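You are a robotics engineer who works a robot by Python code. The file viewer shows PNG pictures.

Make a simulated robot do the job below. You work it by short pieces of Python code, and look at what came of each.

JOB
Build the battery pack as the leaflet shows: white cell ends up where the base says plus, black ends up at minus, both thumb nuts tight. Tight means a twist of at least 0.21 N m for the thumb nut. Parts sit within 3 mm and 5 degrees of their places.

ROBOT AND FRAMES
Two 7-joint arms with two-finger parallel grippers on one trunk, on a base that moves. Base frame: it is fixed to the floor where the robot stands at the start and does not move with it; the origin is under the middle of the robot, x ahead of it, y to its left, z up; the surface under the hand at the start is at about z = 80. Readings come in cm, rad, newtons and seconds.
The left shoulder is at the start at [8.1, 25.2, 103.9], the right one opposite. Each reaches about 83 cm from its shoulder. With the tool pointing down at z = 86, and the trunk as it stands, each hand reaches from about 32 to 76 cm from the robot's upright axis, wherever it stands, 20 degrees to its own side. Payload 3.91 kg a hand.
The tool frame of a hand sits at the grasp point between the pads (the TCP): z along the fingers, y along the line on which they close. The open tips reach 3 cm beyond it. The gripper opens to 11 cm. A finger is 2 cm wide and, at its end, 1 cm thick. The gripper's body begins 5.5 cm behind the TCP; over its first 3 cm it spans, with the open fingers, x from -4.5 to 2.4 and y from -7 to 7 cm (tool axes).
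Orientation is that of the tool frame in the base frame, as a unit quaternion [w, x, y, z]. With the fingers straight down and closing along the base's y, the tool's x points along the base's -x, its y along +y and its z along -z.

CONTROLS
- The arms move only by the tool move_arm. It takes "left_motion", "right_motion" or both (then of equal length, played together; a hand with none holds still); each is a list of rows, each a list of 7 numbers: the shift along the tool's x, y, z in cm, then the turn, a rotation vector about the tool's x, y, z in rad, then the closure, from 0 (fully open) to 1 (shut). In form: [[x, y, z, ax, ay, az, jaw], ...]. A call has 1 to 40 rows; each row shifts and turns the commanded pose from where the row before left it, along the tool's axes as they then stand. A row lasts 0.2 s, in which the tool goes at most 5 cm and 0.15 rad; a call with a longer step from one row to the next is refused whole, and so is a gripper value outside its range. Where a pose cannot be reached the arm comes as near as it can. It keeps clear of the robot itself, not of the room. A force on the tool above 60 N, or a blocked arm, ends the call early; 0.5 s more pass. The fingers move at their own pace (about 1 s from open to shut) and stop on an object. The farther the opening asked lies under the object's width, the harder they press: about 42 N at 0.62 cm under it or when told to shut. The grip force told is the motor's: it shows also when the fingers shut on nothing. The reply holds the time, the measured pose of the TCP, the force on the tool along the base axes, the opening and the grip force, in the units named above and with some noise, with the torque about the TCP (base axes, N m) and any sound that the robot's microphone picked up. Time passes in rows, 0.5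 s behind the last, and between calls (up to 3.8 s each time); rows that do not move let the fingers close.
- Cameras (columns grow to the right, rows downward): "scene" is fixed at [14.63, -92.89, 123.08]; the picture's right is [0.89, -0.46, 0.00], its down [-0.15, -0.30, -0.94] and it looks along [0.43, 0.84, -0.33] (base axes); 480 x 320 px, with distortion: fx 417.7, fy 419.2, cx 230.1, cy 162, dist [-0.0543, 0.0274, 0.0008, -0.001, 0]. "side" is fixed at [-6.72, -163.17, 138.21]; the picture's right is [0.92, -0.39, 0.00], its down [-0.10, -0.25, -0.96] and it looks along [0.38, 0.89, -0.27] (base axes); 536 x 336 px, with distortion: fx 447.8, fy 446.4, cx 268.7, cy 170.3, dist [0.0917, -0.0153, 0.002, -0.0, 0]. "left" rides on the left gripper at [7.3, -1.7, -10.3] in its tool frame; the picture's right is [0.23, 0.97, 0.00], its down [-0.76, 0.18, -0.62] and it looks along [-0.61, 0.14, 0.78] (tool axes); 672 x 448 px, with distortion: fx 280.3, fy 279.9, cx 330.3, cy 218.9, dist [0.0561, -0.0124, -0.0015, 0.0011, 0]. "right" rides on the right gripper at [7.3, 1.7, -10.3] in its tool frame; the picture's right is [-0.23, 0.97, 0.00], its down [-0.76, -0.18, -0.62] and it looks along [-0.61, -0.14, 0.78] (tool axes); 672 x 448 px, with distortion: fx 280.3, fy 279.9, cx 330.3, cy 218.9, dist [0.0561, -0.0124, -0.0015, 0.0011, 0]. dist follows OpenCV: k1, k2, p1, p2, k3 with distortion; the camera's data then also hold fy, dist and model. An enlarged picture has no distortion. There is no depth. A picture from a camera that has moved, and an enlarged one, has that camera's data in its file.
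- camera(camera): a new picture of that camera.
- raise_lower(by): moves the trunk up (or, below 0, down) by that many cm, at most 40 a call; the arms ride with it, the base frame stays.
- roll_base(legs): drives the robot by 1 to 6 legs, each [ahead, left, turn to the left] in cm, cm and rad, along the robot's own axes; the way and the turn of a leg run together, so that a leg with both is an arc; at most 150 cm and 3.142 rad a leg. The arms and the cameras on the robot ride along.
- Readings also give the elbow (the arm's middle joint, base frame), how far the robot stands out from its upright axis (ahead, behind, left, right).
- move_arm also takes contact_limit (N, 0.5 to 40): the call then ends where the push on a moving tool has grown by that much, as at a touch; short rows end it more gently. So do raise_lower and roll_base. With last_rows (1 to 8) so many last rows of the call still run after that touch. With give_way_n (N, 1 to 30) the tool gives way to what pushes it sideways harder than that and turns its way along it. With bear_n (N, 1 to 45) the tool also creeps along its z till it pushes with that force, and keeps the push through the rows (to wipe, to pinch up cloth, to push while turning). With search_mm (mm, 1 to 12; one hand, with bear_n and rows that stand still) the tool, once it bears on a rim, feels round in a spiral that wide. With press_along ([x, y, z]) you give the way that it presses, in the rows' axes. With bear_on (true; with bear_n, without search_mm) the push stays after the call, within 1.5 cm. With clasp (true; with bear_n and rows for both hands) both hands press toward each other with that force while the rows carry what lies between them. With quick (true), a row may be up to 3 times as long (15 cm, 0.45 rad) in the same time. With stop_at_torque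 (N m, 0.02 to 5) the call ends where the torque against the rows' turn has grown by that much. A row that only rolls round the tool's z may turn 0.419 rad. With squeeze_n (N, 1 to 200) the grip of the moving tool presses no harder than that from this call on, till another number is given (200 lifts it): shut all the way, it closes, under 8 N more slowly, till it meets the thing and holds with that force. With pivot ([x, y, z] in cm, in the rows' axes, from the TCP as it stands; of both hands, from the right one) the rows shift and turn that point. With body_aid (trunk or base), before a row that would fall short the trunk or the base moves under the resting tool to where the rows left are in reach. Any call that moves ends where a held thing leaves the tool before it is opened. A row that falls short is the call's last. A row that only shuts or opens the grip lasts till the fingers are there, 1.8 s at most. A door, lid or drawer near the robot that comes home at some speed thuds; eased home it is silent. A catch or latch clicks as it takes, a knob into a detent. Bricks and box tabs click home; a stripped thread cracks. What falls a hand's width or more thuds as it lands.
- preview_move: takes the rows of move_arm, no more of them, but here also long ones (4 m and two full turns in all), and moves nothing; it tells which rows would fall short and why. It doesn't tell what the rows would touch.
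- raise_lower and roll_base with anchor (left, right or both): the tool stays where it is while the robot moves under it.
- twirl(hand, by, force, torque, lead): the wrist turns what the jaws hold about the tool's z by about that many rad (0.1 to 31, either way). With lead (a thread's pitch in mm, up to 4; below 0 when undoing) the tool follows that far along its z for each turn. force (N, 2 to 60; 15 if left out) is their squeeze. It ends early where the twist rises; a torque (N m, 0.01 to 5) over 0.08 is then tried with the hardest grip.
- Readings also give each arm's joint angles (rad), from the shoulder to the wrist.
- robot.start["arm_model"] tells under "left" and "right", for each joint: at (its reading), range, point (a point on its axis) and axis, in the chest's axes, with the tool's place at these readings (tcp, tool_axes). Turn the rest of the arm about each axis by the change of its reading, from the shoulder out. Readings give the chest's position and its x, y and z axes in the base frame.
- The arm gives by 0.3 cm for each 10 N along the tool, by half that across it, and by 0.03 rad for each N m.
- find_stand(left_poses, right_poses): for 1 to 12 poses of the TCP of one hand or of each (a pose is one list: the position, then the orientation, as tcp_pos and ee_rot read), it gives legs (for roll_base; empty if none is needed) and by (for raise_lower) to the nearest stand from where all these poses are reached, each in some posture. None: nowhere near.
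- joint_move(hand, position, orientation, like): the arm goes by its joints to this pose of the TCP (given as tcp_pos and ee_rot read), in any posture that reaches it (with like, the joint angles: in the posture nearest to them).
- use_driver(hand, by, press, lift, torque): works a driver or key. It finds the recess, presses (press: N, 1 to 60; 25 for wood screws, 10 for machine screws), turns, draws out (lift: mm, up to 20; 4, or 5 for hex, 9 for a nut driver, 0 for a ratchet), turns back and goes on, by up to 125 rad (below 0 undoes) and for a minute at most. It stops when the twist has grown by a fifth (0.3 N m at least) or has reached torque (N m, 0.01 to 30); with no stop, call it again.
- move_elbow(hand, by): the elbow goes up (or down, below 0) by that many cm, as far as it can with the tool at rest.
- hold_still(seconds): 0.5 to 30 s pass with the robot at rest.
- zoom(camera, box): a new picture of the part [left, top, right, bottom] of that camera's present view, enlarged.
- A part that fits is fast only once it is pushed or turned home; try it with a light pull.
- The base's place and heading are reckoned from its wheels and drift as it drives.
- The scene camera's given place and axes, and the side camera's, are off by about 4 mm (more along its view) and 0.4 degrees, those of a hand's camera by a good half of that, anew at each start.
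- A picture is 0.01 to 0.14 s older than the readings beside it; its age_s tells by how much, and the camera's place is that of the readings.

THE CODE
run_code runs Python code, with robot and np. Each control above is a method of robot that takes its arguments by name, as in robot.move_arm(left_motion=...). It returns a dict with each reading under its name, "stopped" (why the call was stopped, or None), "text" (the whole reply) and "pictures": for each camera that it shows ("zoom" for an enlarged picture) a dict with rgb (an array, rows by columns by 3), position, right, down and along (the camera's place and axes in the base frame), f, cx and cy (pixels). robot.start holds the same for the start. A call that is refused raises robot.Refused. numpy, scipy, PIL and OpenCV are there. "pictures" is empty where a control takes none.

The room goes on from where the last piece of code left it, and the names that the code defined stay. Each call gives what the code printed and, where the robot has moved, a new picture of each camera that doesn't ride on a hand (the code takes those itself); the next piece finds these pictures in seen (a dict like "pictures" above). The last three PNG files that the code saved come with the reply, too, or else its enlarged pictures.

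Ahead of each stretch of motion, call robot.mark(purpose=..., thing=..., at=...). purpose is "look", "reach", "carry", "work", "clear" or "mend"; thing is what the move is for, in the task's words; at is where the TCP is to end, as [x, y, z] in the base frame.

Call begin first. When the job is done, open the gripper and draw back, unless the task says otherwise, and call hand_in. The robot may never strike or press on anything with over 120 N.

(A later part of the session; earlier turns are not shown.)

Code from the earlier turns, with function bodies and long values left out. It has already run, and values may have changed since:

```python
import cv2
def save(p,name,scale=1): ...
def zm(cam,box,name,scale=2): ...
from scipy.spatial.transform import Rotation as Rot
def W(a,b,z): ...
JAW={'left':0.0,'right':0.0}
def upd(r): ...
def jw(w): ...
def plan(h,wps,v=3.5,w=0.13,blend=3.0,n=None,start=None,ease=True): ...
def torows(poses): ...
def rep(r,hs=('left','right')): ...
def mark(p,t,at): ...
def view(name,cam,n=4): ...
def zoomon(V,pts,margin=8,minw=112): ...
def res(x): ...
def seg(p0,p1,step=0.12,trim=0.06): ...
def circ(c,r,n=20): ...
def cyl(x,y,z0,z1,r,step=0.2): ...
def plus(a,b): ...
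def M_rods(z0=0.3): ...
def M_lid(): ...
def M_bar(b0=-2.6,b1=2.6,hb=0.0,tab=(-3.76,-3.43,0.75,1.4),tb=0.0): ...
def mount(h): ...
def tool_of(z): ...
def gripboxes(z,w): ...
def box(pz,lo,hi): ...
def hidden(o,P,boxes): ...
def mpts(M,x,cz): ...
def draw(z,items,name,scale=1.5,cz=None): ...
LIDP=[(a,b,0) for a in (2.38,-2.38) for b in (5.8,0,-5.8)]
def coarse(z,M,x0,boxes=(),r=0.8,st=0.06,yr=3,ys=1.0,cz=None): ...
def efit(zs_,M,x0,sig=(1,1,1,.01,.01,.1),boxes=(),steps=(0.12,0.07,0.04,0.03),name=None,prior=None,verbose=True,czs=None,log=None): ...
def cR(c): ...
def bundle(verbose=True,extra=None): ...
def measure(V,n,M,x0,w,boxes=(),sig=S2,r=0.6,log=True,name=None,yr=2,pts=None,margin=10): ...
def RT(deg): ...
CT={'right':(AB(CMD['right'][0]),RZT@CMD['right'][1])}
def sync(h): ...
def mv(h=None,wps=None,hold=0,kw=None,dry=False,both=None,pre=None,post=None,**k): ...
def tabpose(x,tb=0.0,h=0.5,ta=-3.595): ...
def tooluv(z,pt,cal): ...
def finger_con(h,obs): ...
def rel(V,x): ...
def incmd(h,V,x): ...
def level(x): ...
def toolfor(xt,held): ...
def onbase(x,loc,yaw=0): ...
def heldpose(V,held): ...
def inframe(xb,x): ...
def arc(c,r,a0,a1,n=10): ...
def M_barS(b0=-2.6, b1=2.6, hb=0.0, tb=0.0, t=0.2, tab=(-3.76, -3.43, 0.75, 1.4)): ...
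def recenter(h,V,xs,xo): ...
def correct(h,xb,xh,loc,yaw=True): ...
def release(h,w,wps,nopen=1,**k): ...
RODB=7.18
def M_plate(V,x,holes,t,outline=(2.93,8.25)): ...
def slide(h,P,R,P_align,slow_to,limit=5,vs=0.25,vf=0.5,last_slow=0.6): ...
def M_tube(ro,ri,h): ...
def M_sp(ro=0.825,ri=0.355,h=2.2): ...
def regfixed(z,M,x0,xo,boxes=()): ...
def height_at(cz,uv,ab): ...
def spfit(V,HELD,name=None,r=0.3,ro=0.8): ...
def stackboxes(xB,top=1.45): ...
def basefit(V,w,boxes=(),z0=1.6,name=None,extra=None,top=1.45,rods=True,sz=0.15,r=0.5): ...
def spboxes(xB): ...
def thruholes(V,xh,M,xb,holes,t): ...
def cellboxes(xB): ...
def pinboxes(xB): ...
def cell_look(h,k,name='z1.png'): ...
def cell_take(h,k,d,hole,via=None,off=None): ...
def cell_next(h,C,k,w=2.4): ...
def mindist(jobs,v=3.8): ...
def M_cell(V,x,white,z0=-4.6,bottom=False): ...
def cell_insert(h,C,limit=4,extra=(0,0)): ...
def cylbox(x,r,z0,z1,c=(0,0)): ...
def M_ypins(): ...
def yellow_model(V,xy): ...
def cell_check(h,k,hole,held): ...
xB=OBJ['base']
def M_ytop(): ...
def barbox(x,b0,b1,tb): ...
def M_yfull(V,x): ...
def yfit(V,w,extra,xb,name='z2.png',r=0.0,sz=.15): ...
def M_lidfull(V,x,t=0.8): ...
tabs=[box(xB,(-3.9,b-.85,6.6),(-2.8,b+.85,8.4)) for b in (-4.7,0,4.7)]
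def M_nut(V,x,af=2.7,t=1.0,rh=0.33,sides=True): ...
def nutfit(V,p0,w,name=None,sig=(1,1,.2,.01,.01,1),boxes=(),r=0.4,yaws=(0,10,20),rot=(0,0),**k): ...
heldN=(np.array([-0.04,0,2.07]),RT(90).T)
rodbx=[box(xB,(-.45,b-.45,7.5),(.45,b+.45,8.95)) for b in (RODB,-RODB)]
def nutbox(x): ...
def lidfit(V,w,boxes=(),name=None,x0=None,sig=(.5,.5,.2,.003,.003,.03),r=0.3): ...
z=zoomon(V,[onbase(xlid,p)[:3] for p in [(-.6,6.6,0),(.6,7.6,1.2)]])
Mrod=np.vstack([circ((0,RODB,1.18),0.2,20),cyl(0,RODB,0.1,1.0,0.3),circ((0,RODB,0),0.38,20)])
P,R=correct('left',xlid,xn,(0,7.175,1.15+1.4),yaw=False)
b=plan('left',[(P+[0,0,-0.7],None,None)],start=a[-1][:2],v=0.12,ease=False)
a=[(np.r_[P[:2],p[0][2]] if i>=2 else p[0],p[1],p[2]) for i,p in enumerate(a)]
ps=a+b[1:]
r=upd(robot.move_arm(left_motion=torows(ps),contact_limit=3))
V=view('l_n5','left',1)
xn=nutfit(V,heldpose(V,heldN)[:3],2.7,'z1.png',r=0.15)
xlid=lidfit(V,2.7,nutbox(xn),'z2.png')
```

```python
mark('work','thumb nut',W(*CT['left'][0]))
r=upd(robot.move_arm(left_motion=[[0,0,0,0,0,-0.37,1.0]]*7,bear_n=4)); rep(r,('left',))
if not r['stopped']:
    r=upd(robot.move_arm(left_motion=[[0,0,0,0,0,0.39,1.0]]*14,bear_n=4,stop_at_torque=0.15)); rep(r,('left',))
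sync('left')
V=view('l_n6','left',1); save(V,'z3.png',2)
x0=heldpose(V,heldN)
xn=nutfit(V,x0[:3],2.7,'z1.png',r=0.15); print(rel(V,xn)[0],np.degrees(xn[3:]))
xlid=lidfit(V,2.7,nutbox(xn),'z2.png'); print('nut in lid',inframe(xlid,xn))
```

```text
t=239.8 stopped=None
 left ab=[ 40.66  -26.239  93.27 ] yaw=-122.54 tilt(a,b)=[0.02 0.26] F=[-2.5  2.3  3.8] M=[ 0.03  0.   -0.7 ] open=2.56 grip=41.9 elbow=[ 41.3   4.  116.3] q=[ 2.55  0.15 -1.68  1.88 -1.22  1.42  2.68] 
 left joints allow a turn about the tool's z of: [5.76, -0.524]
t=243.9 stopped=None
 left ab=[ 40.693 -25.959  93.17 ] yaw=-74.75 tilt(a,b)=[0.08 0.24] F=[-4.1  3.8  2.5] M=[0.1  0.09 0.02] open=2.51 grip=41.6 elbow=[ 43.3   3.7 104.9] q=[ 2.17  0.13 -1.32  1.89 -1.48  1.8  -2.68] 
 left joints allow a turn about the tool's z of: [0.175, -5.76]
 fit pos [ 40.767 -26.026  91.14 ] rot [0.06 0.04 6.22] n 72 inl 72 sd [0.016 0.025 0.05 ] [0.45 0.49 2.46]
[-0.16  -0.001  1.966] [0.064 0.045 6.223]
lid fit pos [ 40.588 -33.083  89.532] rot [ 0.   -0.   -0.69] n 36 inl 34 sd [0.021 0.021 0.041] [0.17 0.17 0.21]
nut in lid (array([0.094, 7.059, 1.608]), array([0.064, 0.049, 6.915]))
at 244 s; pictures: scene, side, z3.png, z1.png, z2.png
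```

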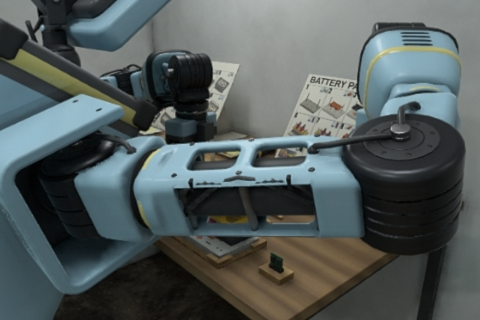

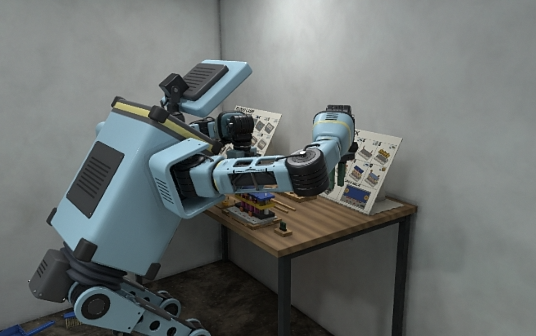

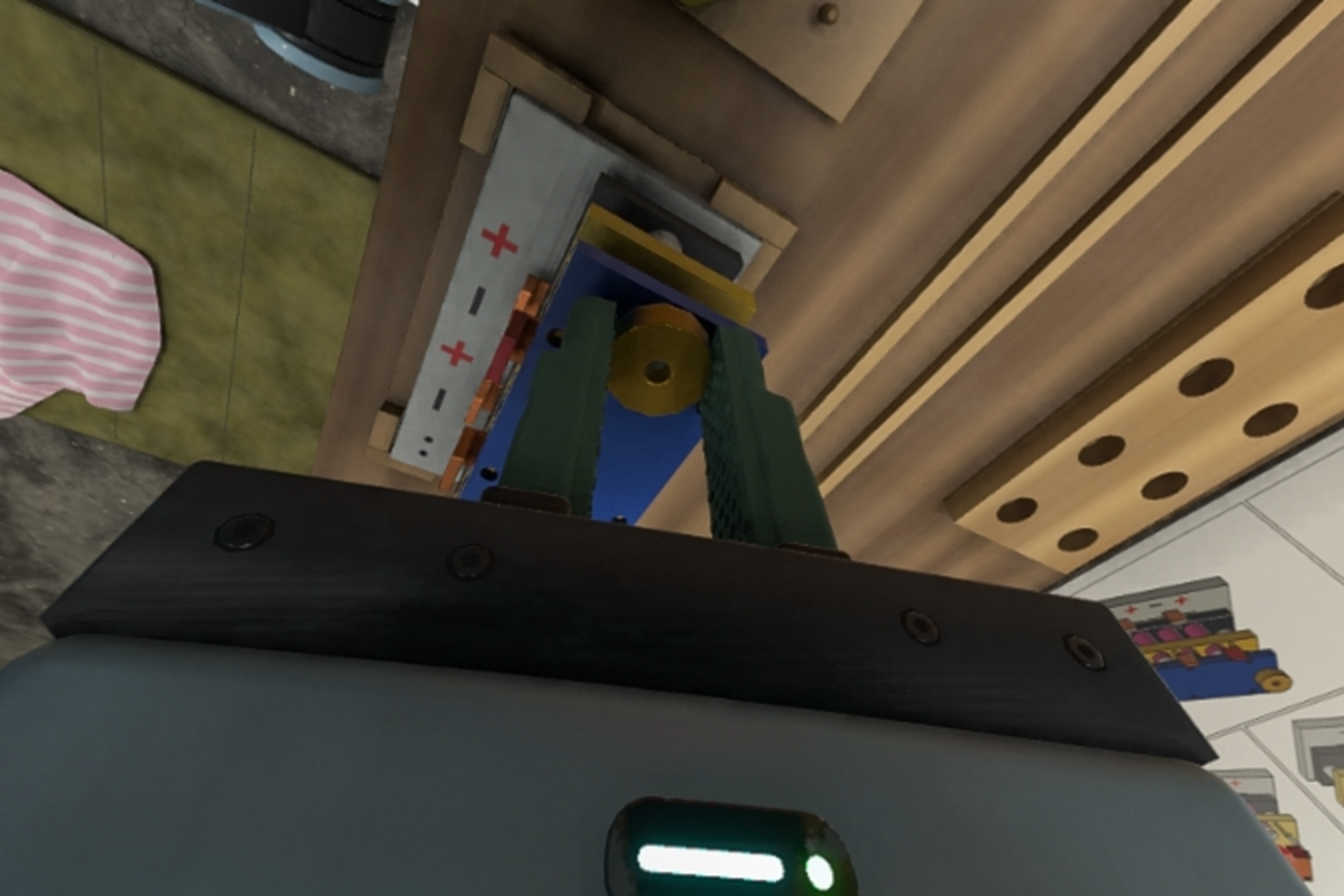

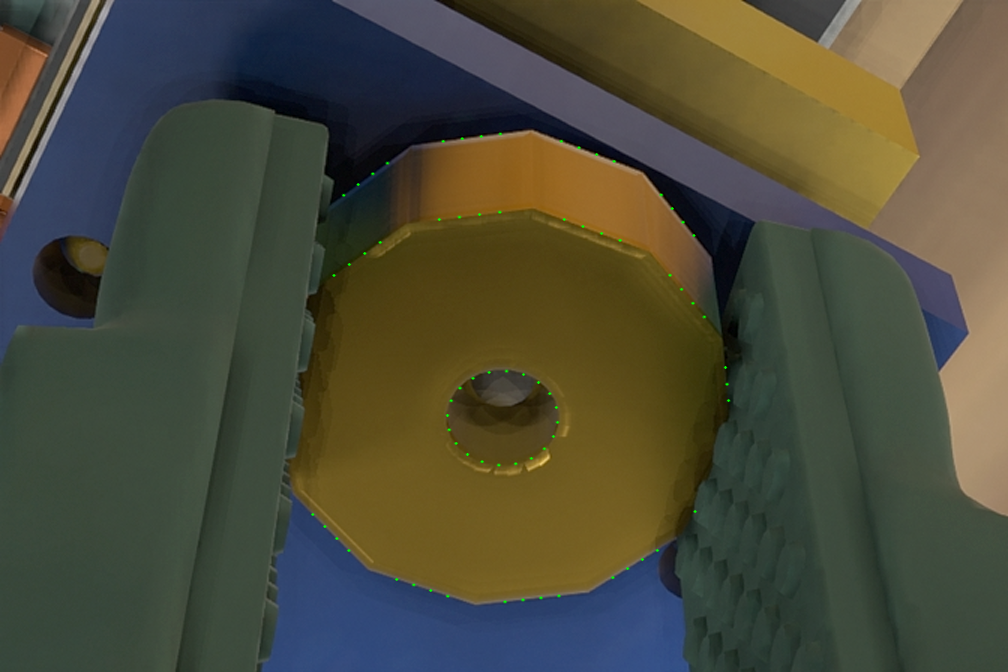

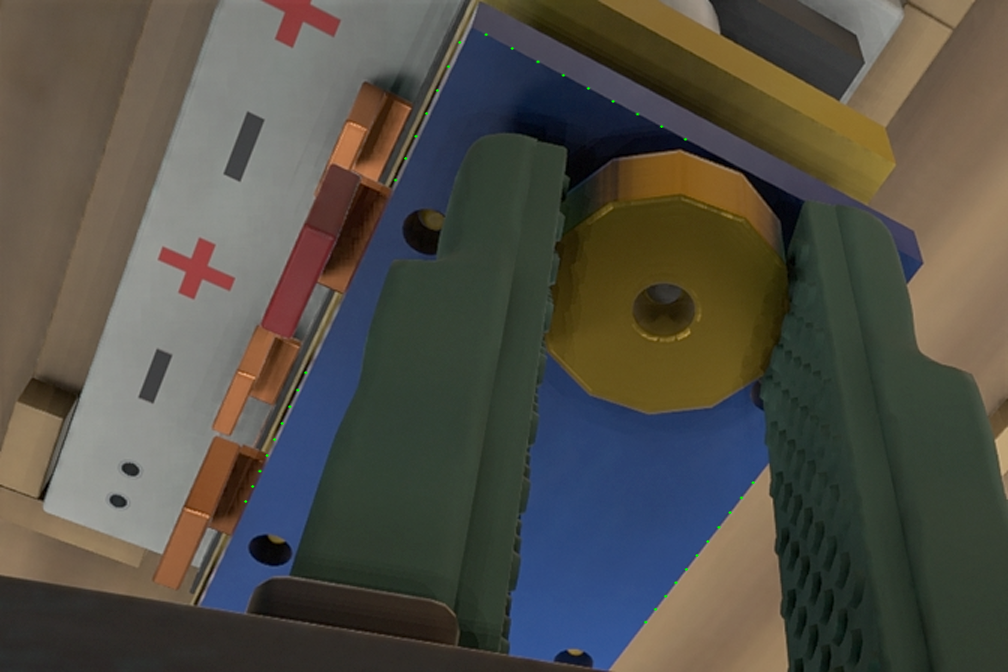

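```python
xn2=nutfit(V,xn[:3],2.7,None,sig=(1,1,.3,.1,.1,1),r=0.1); print(rel(V,xn2)[0],np.degrees(xn2[3:]))
def fingerboxes(V,w):
    P,R=tool_of(V); B=[(P,R,np.array([-5,-7.2,-20]),np.array([2.5,7.2,-5.4]))]
    return B
z=zoomon(V,[onbase(xB,p)[:3] for p in [(-6,8.5,0),(3,8.5,5),(3,-3,7.7),(-5,-8,0)]])
xb=basefit(V,2.6,boxes=[box(xB,(-3,-8.3,6.9),(3,8.3,7.7))]+tabs,z0=7.2,top=5.05,rods=False)
Ml=np.vstack([M_plate(V,xlid,[(a,b,0.3) for a,b,_ in LIDP],0.8),seg((-2.93,8.25,0),(2.93,8.25,0),0.1),seg((-2.93,8.25,-0.8),(2.93,8.25,-0.8),0.1)])
xl2=efit(z,Ml,xlid,(.3,.3,.2,.03,.03,.03),gripboxes(V,2.5)+nutbox(xn),name='z1.png')
print('lid in base',inframe(xb,xl2),'nut in base',inframe(xb,xn2),'nut in lid',inframe(xl2,xn2))
z1=zm('side',[225,172,275,205],'z2.png'); z2=zm('scene',[170,180,260,240],'z3.png')
```

```text
fit pos [ 40.764 -26.019  91.153] rot [0.17 0.17 6.27] n 72 inl 71 sd [0.017 0.027 0.056] [0.77 1.   2.51]
[-0.153 -0.002  1.953] [0.166 0.173 6.271]
base fit pos [ 40.614 -33.205  81.76 ] rot [ 0.02 -0.   -0.9 ] n 148 inl 126 sd [0.007 0.033 0.052] [0.11 0.11 0.08]
 fit pos [ 40.6   -33.059  89.454] rot [ 0.86  0.05 -0.54] n 125 inl 115 sd [0.014 0.025 0.033] [0.4  0.44 0.15]
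lid in base (array([-0.017,  0.148,  7.694]), array([0.841, 0.058, 0.361])) nut in base (array([0.037, 7.191, 9.392]), array([0.149, 0.176, 7.172])) nut in lid (array([0.097, 7.066, 1.594]), array([-0.694,  0.17 ,  6.81 ]))
at 244 s; pictures: z1.png, z2.png, z3.png
```

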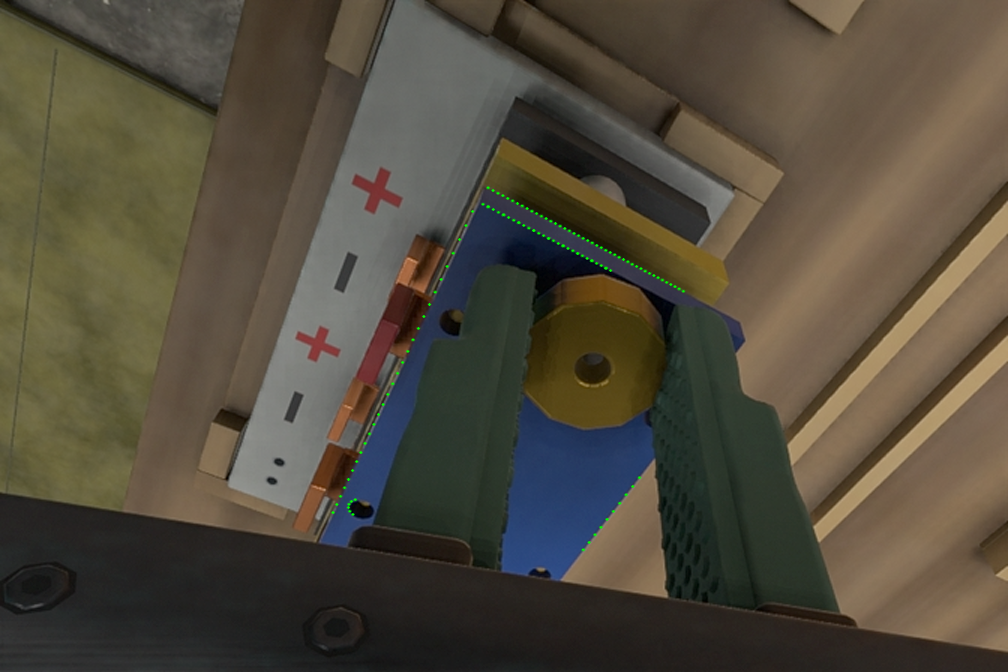

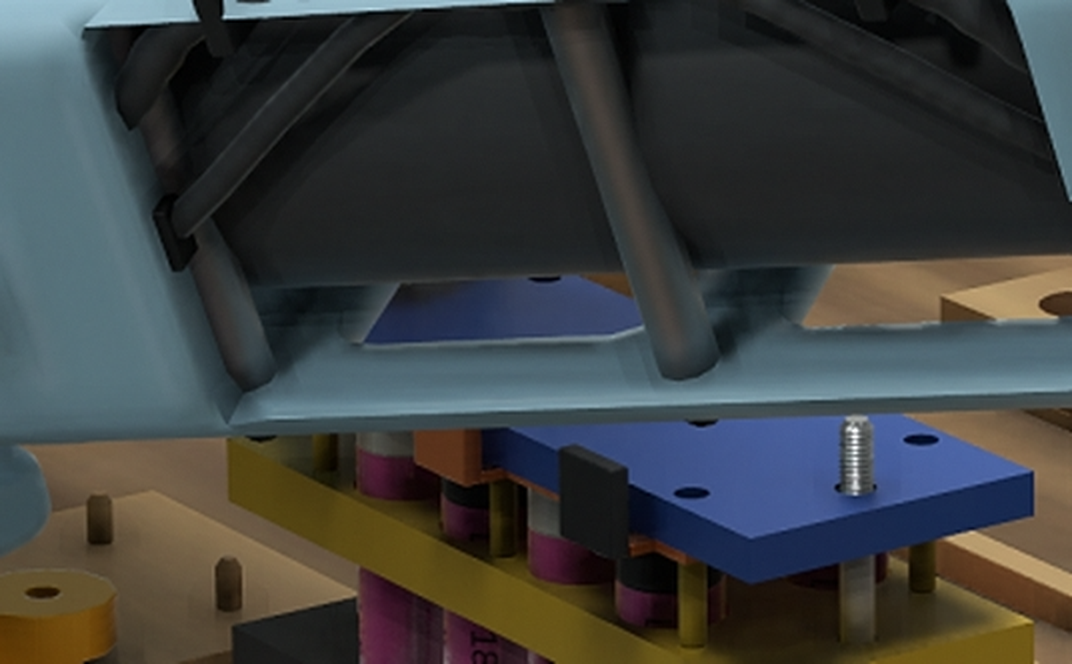

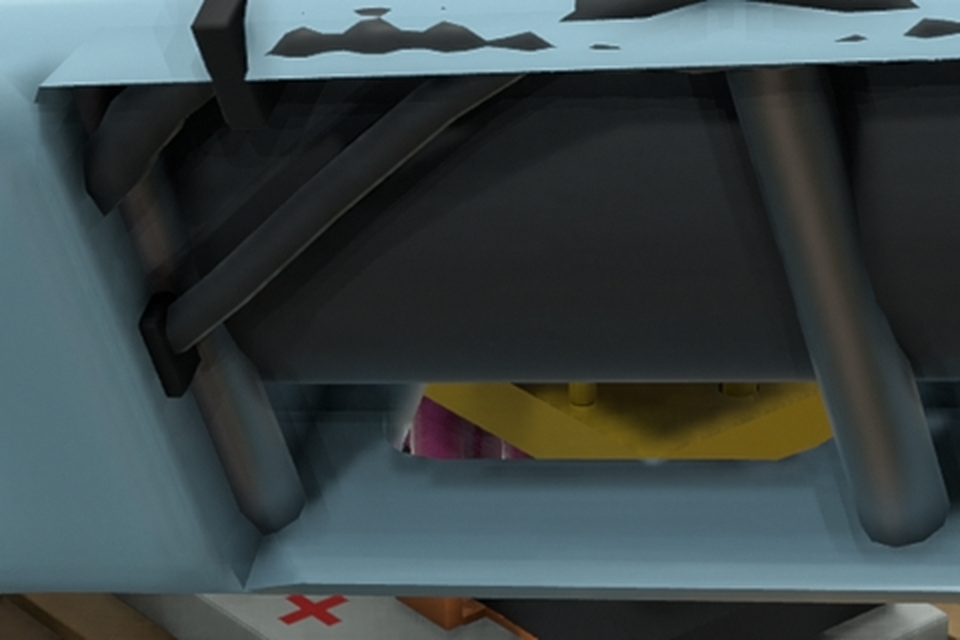

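```python
ref_side=z1
mark('work','thumb nut',W(*(CT['left'][0]-[0,0,0.2])))
r=upd(robot.twirl(hand='left',by=12.6,force=15,lead=1.0)); rep(r,('left',)); print(r['text'])
sync('left'); JAW['left']=jw(r['left_opening'])
V=view('l_n7','left',1); save(V,'z3.png',2)
z1=zm('side',[225,172,275,205],'z2.png')
```

```text
t=298.1 stopped=None
 left ab=[ 40.756 -26.22   92.78 ] yaw=102.32 tilt(a,b)=[0.65 0.48] F=[ 0.1  0.3 -0.2] M=[0.02 0.05 0.02] open=3.95 grip=0.0 elbow=[ 43.7   3.3 103.8] q=[ 2.13  0.11 -1.3   1.89 -1.52  1.84  0.41] 
 fingers rolled: 12.601 | strokes: 6
clock: 298.1
left_tcp_pos: [45.61, -16.38, 92.78]
left_ee_rot: [-0.007, 0.845, -0.535, 0.001]
left_contact_force: [0.0, 0.3, -0.2]
left_mean force: [0.15, 0.14, -0.15]
left_moment: [0.01, 0.05, 0.02]
left_opening: 3.95
left_gripper_force: 0.0
left_joint angles: [2.131, 0.113, -1.299, 1.894, -1.52, 1.843, 0.414]
left_elbow: [41.86, 13.0, 103.83]
right_tcp_pos: [64.46, -48.82, 99.12]
right_ee_rot: [-0.001, 0.784, -0.621, 0.0]
right_contact_force: [0.6, -0.7, -0.1]
right_mean force: [0.21, 0.08, 0.04]
right_moment: [0.02, -0.02, 0.04]
right_opening: 2.97
right_gripper_force: 0.0
right_joint angles: [2.449, 1.15, -1.508, 1.754, 1.749, -1.869, -0.925]
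right_elbow: [43.36, -69.41, 108.58]
trunk travel left (down, up): [-29.9, 21.6]
robot x, y, heading: [7.6, -21.8, 0.24]
stands out: [54.6, 31.6, 32.8, 61.1]
chest position: [13.7, -20.68, 104.75]
chest axes: [[0.8084, 0.1973, -0.5546], [-0.2371, 0.9715, 0.0], [0.5388, 0.1315, 0.8321]]
fingers rolled: 12.601
strokes: 6
at 298 s; pictures: scene, side, z3.png, z2.png
```

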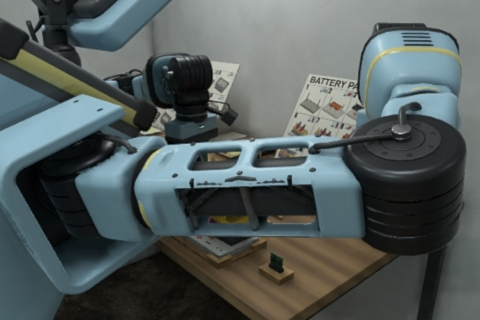

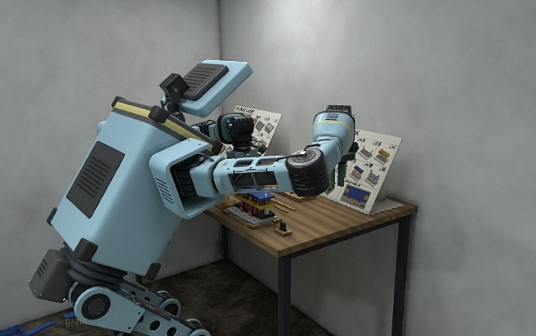

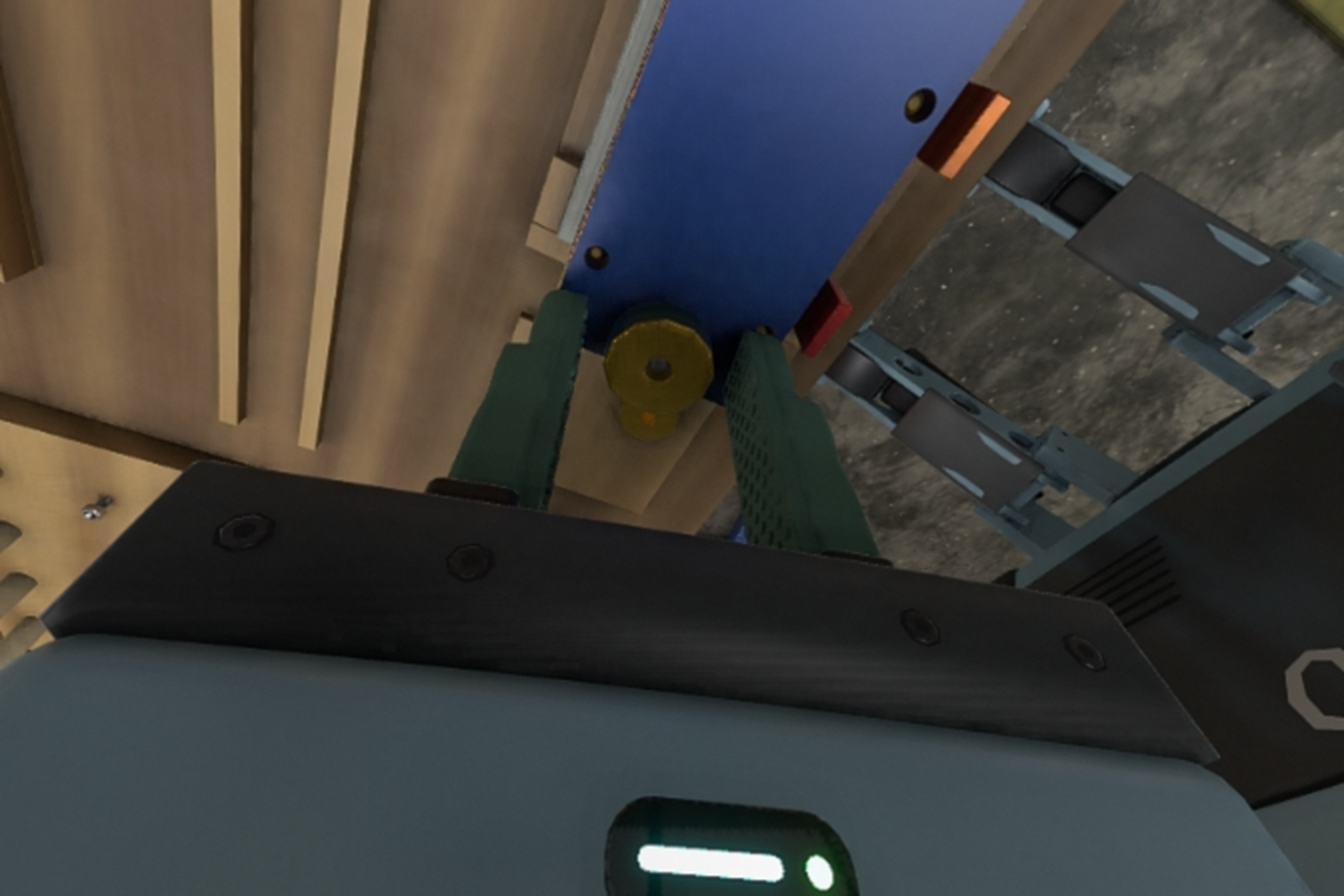

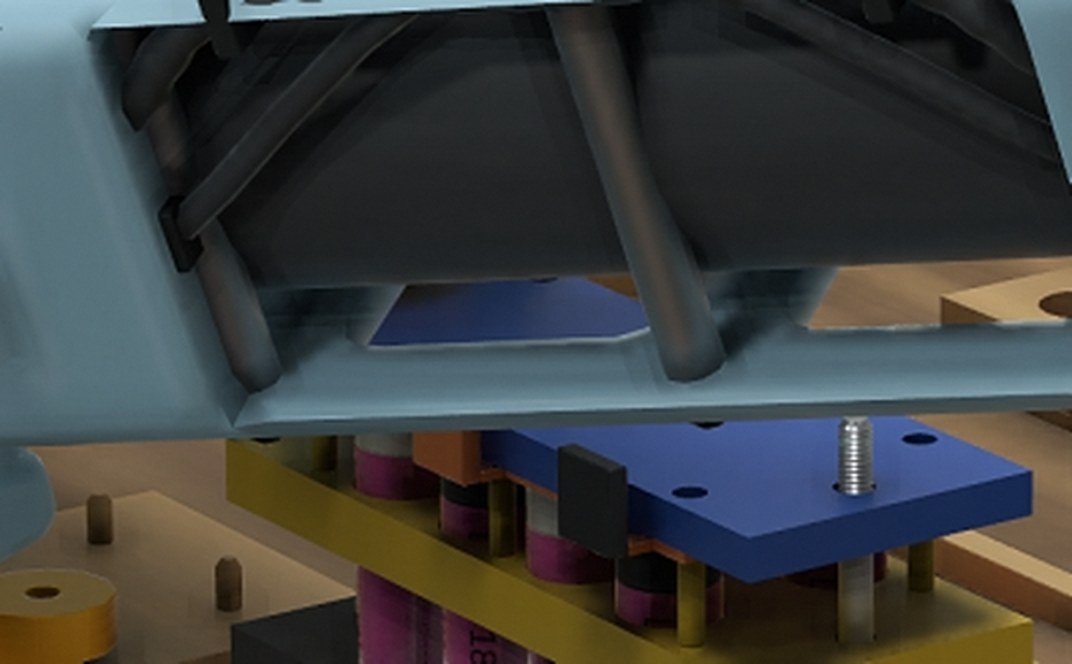

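```python
xn=nutfit(V,heldpose(V,heldN)[:3],3.95,'z1.png',r=0.25); print(rel(V,xn)[0],np.degrees(xn[3:]))
xlid=lidfit(V,3.95,nutbox(xn),'z2.png',sig=(.5,.5,.2,.02,.02,.03)); print('nut in lid',inframe(xlid,xn))
def rodtip(V,xn,name):
    z=zoomon(V,[xn[:3]+d for d in ([.6,.6,0],[-.6,-.6,-.5])])
    M=np.vstack([circ((0,0,-d),0.2,24) for d in (0.25,)]); draw(z,[(circ((0,0,0),0.33,24),xn,[]),(circ((0,0,-0.25),0.2,24),xn,[]),(circ((0,0,-0.5),0.2,24),xn,[])],name); return z
z=rodtip(V,xn,'z3.png')
```

```text
fit pos [ 40.635 -26.151  90.902] rot [0.1  0.04 2.94] n 84 inl 84 sd [0.012 0.023 0.045] [0.45 0.49 2.19]
[-0.03  -0.005  1.865] [0.099 0.037 2.943]
lid fit pos [ 40.574 -33.278  89.466] rot [-0.49  0.52 -0.45] n 77 inl 69 sd [0.019 0.016 0.038] [0.48 0.69 0.22]
nut in lid (array([-0.008,  7.115,  1.497]), array([ 0.573, -0.493,  3.389]))
at 298 s; pictures: z1.png, z2.png, z3.png
```

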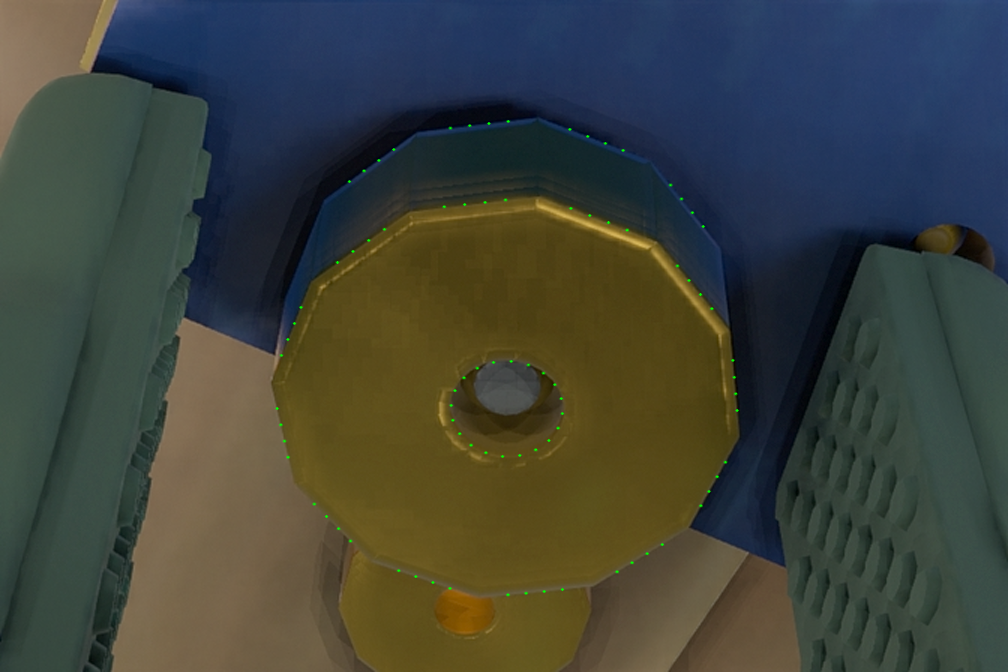

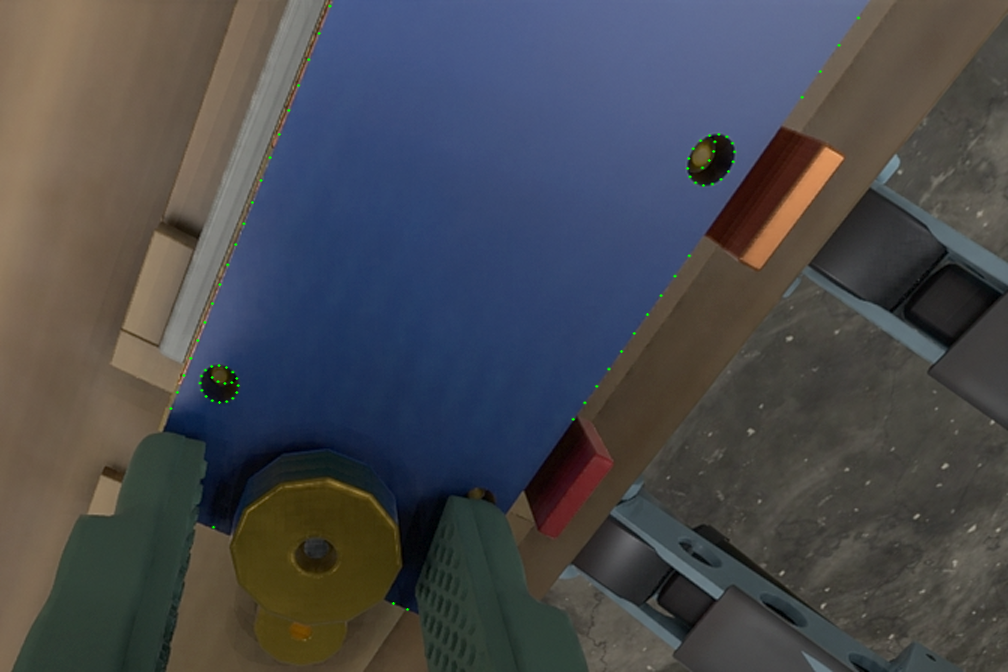

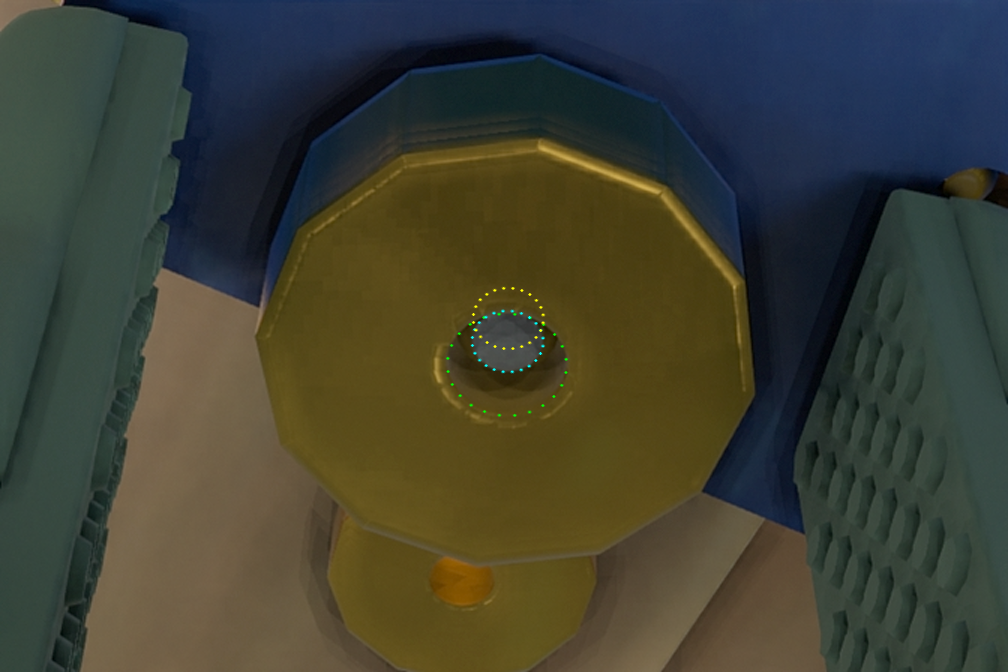

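```python
mark('work','thumb nut',W(*(CT['left'][0]-[0,0,0.05])))
r=upd(robot.twirl(hand='left',by=3.0,force=15,torque=0.3,lead=1.0)); rep(r,('left',))
sync('left'); JAW['left']=jw(r['left_opening'])
V=view('l_n8','left',1)
z1=zm('side',[225,172,275,205],'z2.png')
xn=nutfit(V,xn[:3],r['left_opening'],None,r=0.25); print(rel(V,xn)[0],np.degrees(xn[3:])); z=rodtip(V,xn,'z3.png')
```

```text
t=313.2 stopped=None
 left ab=[ 40.773 -26.193  92.76 ] yaw=50.44 tilt(a,b)=[0.61 0.69] F=[ 0.1 -0.3 -0.2] M=[-0.01 -0.03  0.  ] open=4.01 grip=0.0 elbow=[ 43.6   3.1 103. ] q=[ 2.11  0.11 -1.28  1.89 -1.54  1.87 -0.49] 
 fingers rolled: 3.002 | strokes: 3
 fit pos [ 40.756 -25.996  90.967] rot [-0.03 -0.02 12.66] n 84 inl 83 sd [0.013 0.023 0.044] [0.46 0.47 2.17]
[-0.006  0.003  1.903] [-0.033 -0.017 12.662]
at 313 s; pictures: scene, side, z2.png, z3.png
```

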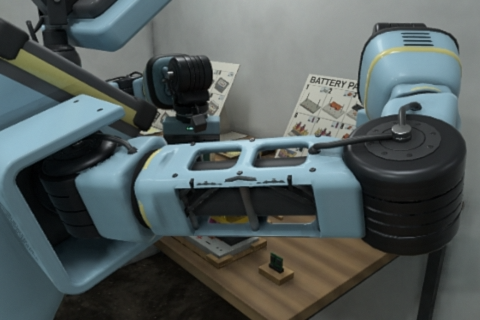

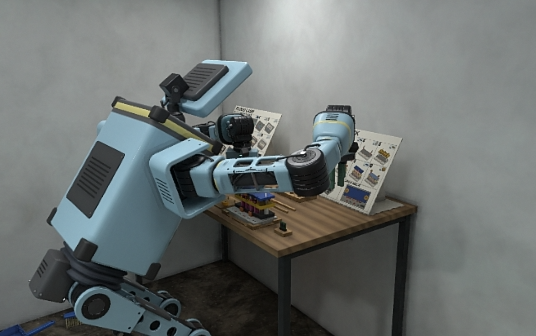

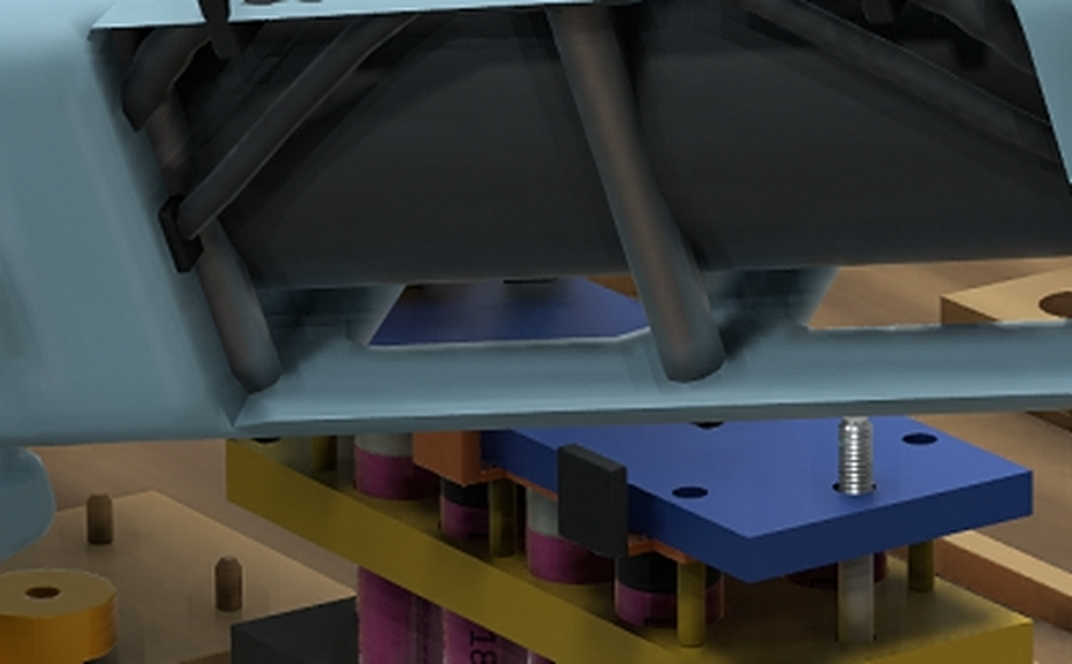

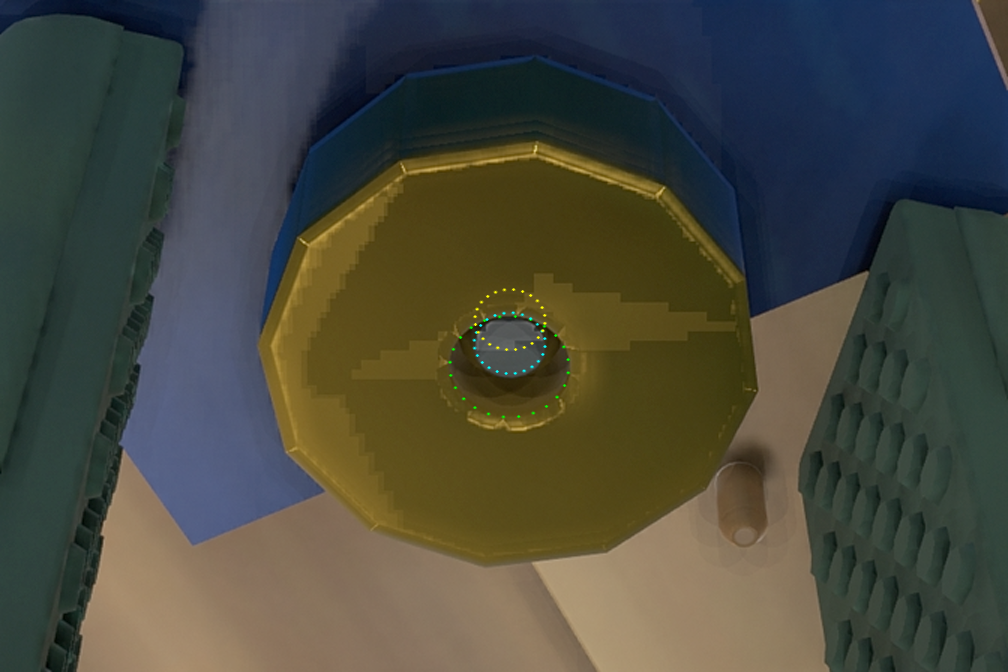

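```python
mark('work','thumb nut',W(*(CT['left'][0]-[0,0,0.06])))
r=upd(robot.twirl(hand='left',by=4.0,force=15,torque=0.3,lead=1.0)); rep(r,('left',))
sync('left'); JAW['left']=jw(r['left_opening'])
V=view('l_n9','left',1)
z1=zm('side',[225,172,275,205],'z2.png')
xn=nutfit(V,xn[:3],r['left_opening'],None,r=0.25); print(rel(V,xn)[0],np.degrees(xn[3:])); z=rodtip(V,xn,'z3.png')
```

```text
t=330.2 stopped=None
 left ab=[ 40.739 -26.206  92.7  ] yaw=2.28 tilt(a,b)=[1.18 0.35] F=[ 0.8 -0.8  0. ] M=[ 0.01  0.01 -0.03] open=4.20 grip=0.0 elbow=[ 43.    3.2 103.1] q=[ 2.1   0.11 -1.27  1.9  -1.55  1.88 -1.33] 
 fingers rolled: 3.997 | strokes: 3
 fit pos [ 40.746 -26.086  90.856] rot [-0.07 -0.05 -8.26] n 84 inl 83 sd [0.027 0.009 0.046] [0.5  0.44 2.31]
[0.017 0.002 1.873] [-0.068 -0.052 -8.263]
at 330 s; pictures: scene, side, z2.png, z3.png
```

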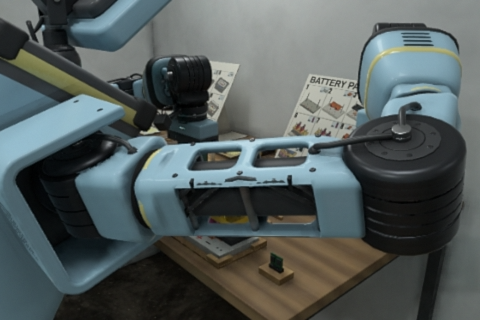

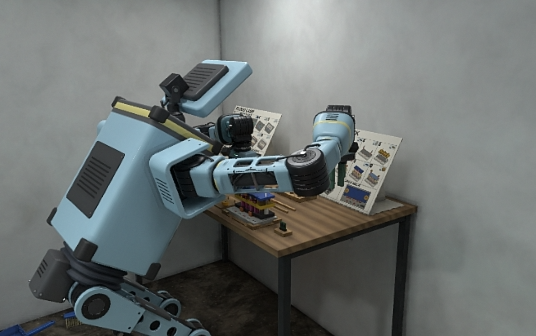

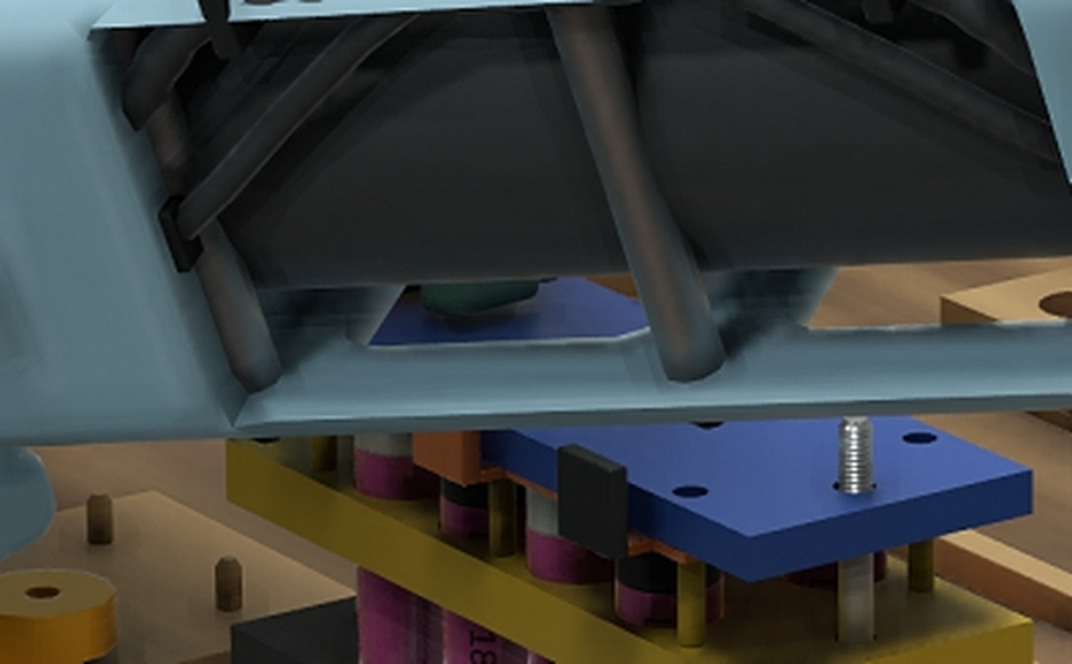

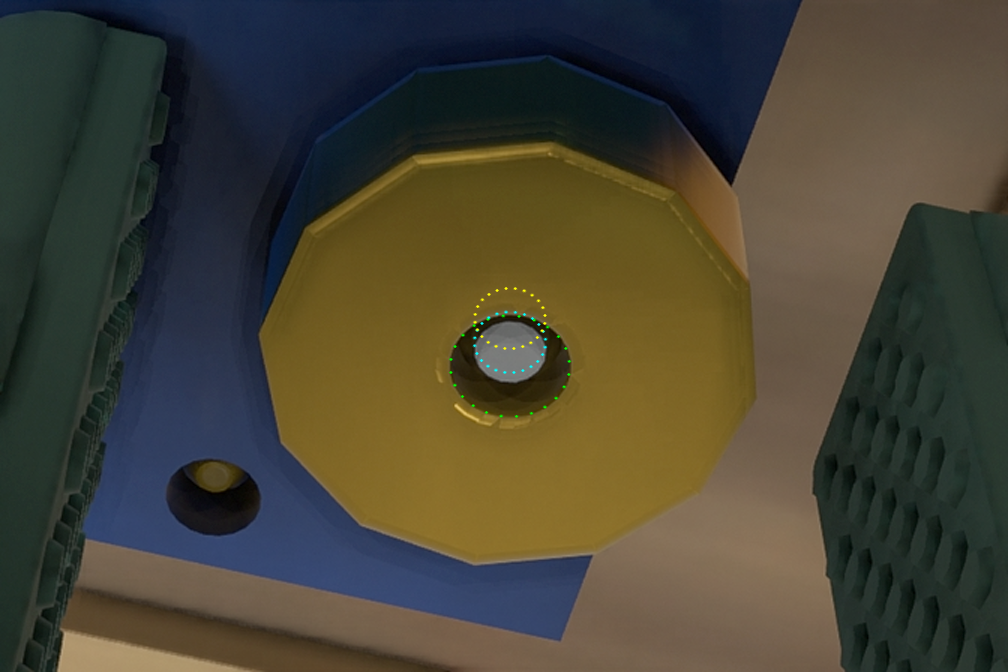

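```python
def shift(za,zb,box_):
    l,t,r_,b=[int(v/2) for v in box_]
    A=cv2.cvtColor(np.asarray(za['rgb']),cv2.COLOR_RGB2GRAY).astype(np.float32)[t:b,l:r_]; B=cv2.cvtColor(np.asarray(zb['rgb']),cv2.COLOR_RGB2GRAY).astype(np.float32)[t:b,l:r_]
    w=np.eye(2,3,dtype=np.float32)
    try: cv2.findTransformECC(A,B,w,cv2.MOTION_TRANSLATION,(3,200,1e-6),None,3)
    except Exception as e: return None
    return (w[:,2]*2).round(2)
for nm,bx_ in (('lid hole R',(890,422,950,455)),('lid hole F',(660,475,720,505)),('lid corner',(1000,455,1060,530)),('black tab',(550,440,635,500)),('yellow corner',(990,600,1050,660)),('yellow left',(215,450,260,520))):
    print(nm,shift(ref_side,z1,bx_))
side_330=z1
xlid=lidfit(V,4.2,nutbox(xn),'z2.png',sig=(.5,.5,.2,.003,.003,.03)); print('nut in lid',inframe(xlid,xn))
```

```text
lid hole R [-1.52 -1.66]
lid hole F [-1.09 -1.54]
lid corner [-1.43 -1.83]
black tab [-1.14 -0.44]
yellow corner [-0.8  -0.77]
yellow left [-1.35 -0.37]
lid fit pos [ 40.658 -33.201  89.481] rot [-0.03 -0.08 -0.16] n 162 inl 144 sd [0.009 0.009 0.016] [0.11 0.13 0.07]
nut in lid (array([0.07 , 7.114, 1.379]), array([-0.041,  0.034, -8.099]))
at 330 s; pictures: z2.png
```

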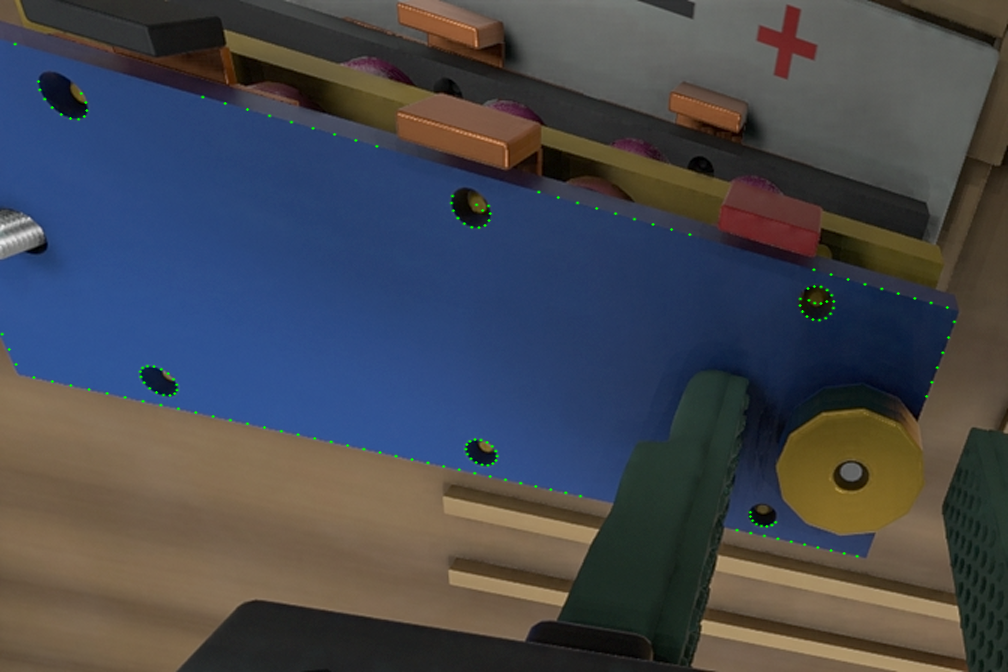

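```python
P,R=CT['left']; yaw=np.degrees(np.arctan2(-R[1,0],-R[0,0])); print(P,yaw,np.degrees(R[:2,2]))
xc=incmd('left',V,xn); Pn=xc[:3]+[0,0,1.98]
mark('work','thumb nut',W(*Pn))
r=mv('left',[(Pn,RT(yaw),None)],v=1.0,post=1.0)
r=upd(robot.move_arm(left_motion=[[0,0,0.001,0,0,0.06,1.0]]*26,stop_at_torque=0.27)); rep(r,('left',))
sync('left')
z1=zm('side',[225,172,275,205],'z2.png')
for nm,bx_ in (('lid hole R',(890,422,950,455)),('lid hole F',(660,475,720,505)),('lid corner',(1000,455,1060,530)),('black tab',(550,440,635,500)),('yellow corner',(990,600,1050,660)),('yellow left',(215,450,260,520))):
    print(nm,shift(side_330,z1,bx_))
```

```text
[ 40.733 -26.152  92.714] 2.2704983942991603 [1.133 0.334]
t=331.1 stopped=None
 left ab=[ 40.911 -26.04   92.87 ] yaw=2.40 tilt(a,b)=[-0.35 -0.08] F=[ 0.4 -0.4  2.2] M=[-0.03 -0.   -0.01] open=2.63 grip=42.0 elbow=[ 43.6   3.6 103. ] q=[ 2.11  0.12 -1.28  1.88 -1.52  1.85 -1.34] 
 left joints allow a turn about the tool's z of: [1.571, -4.363]
t=336.7 stopped=None
 left ab=[ 40.764 -26.232  92.93 ] yaw=-87.56 tilt(a,b)=[-0.16  0.01] F=[-0.2 -1.4  3.5] M=[ 0.02 -0.04  0.03] open=2.63 grip=42.2 elbow=[ 43.2   4.  105.8] q=[ 2.2   0.14 -1.37  1.89 -1.46  1.76 -2.92] 
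 left joints allow a turn about the tool's z of: [0.0, -6.283]
lid hole R None
lid hole F None
lid corner [-0.52 -9.88]
black tab [-0.03 -0.94]
yellow corner [-0.28  0.04]
yellow left [ 0.05 -0.  ]
at 337 s; pictures: scene, side, z2.png
```

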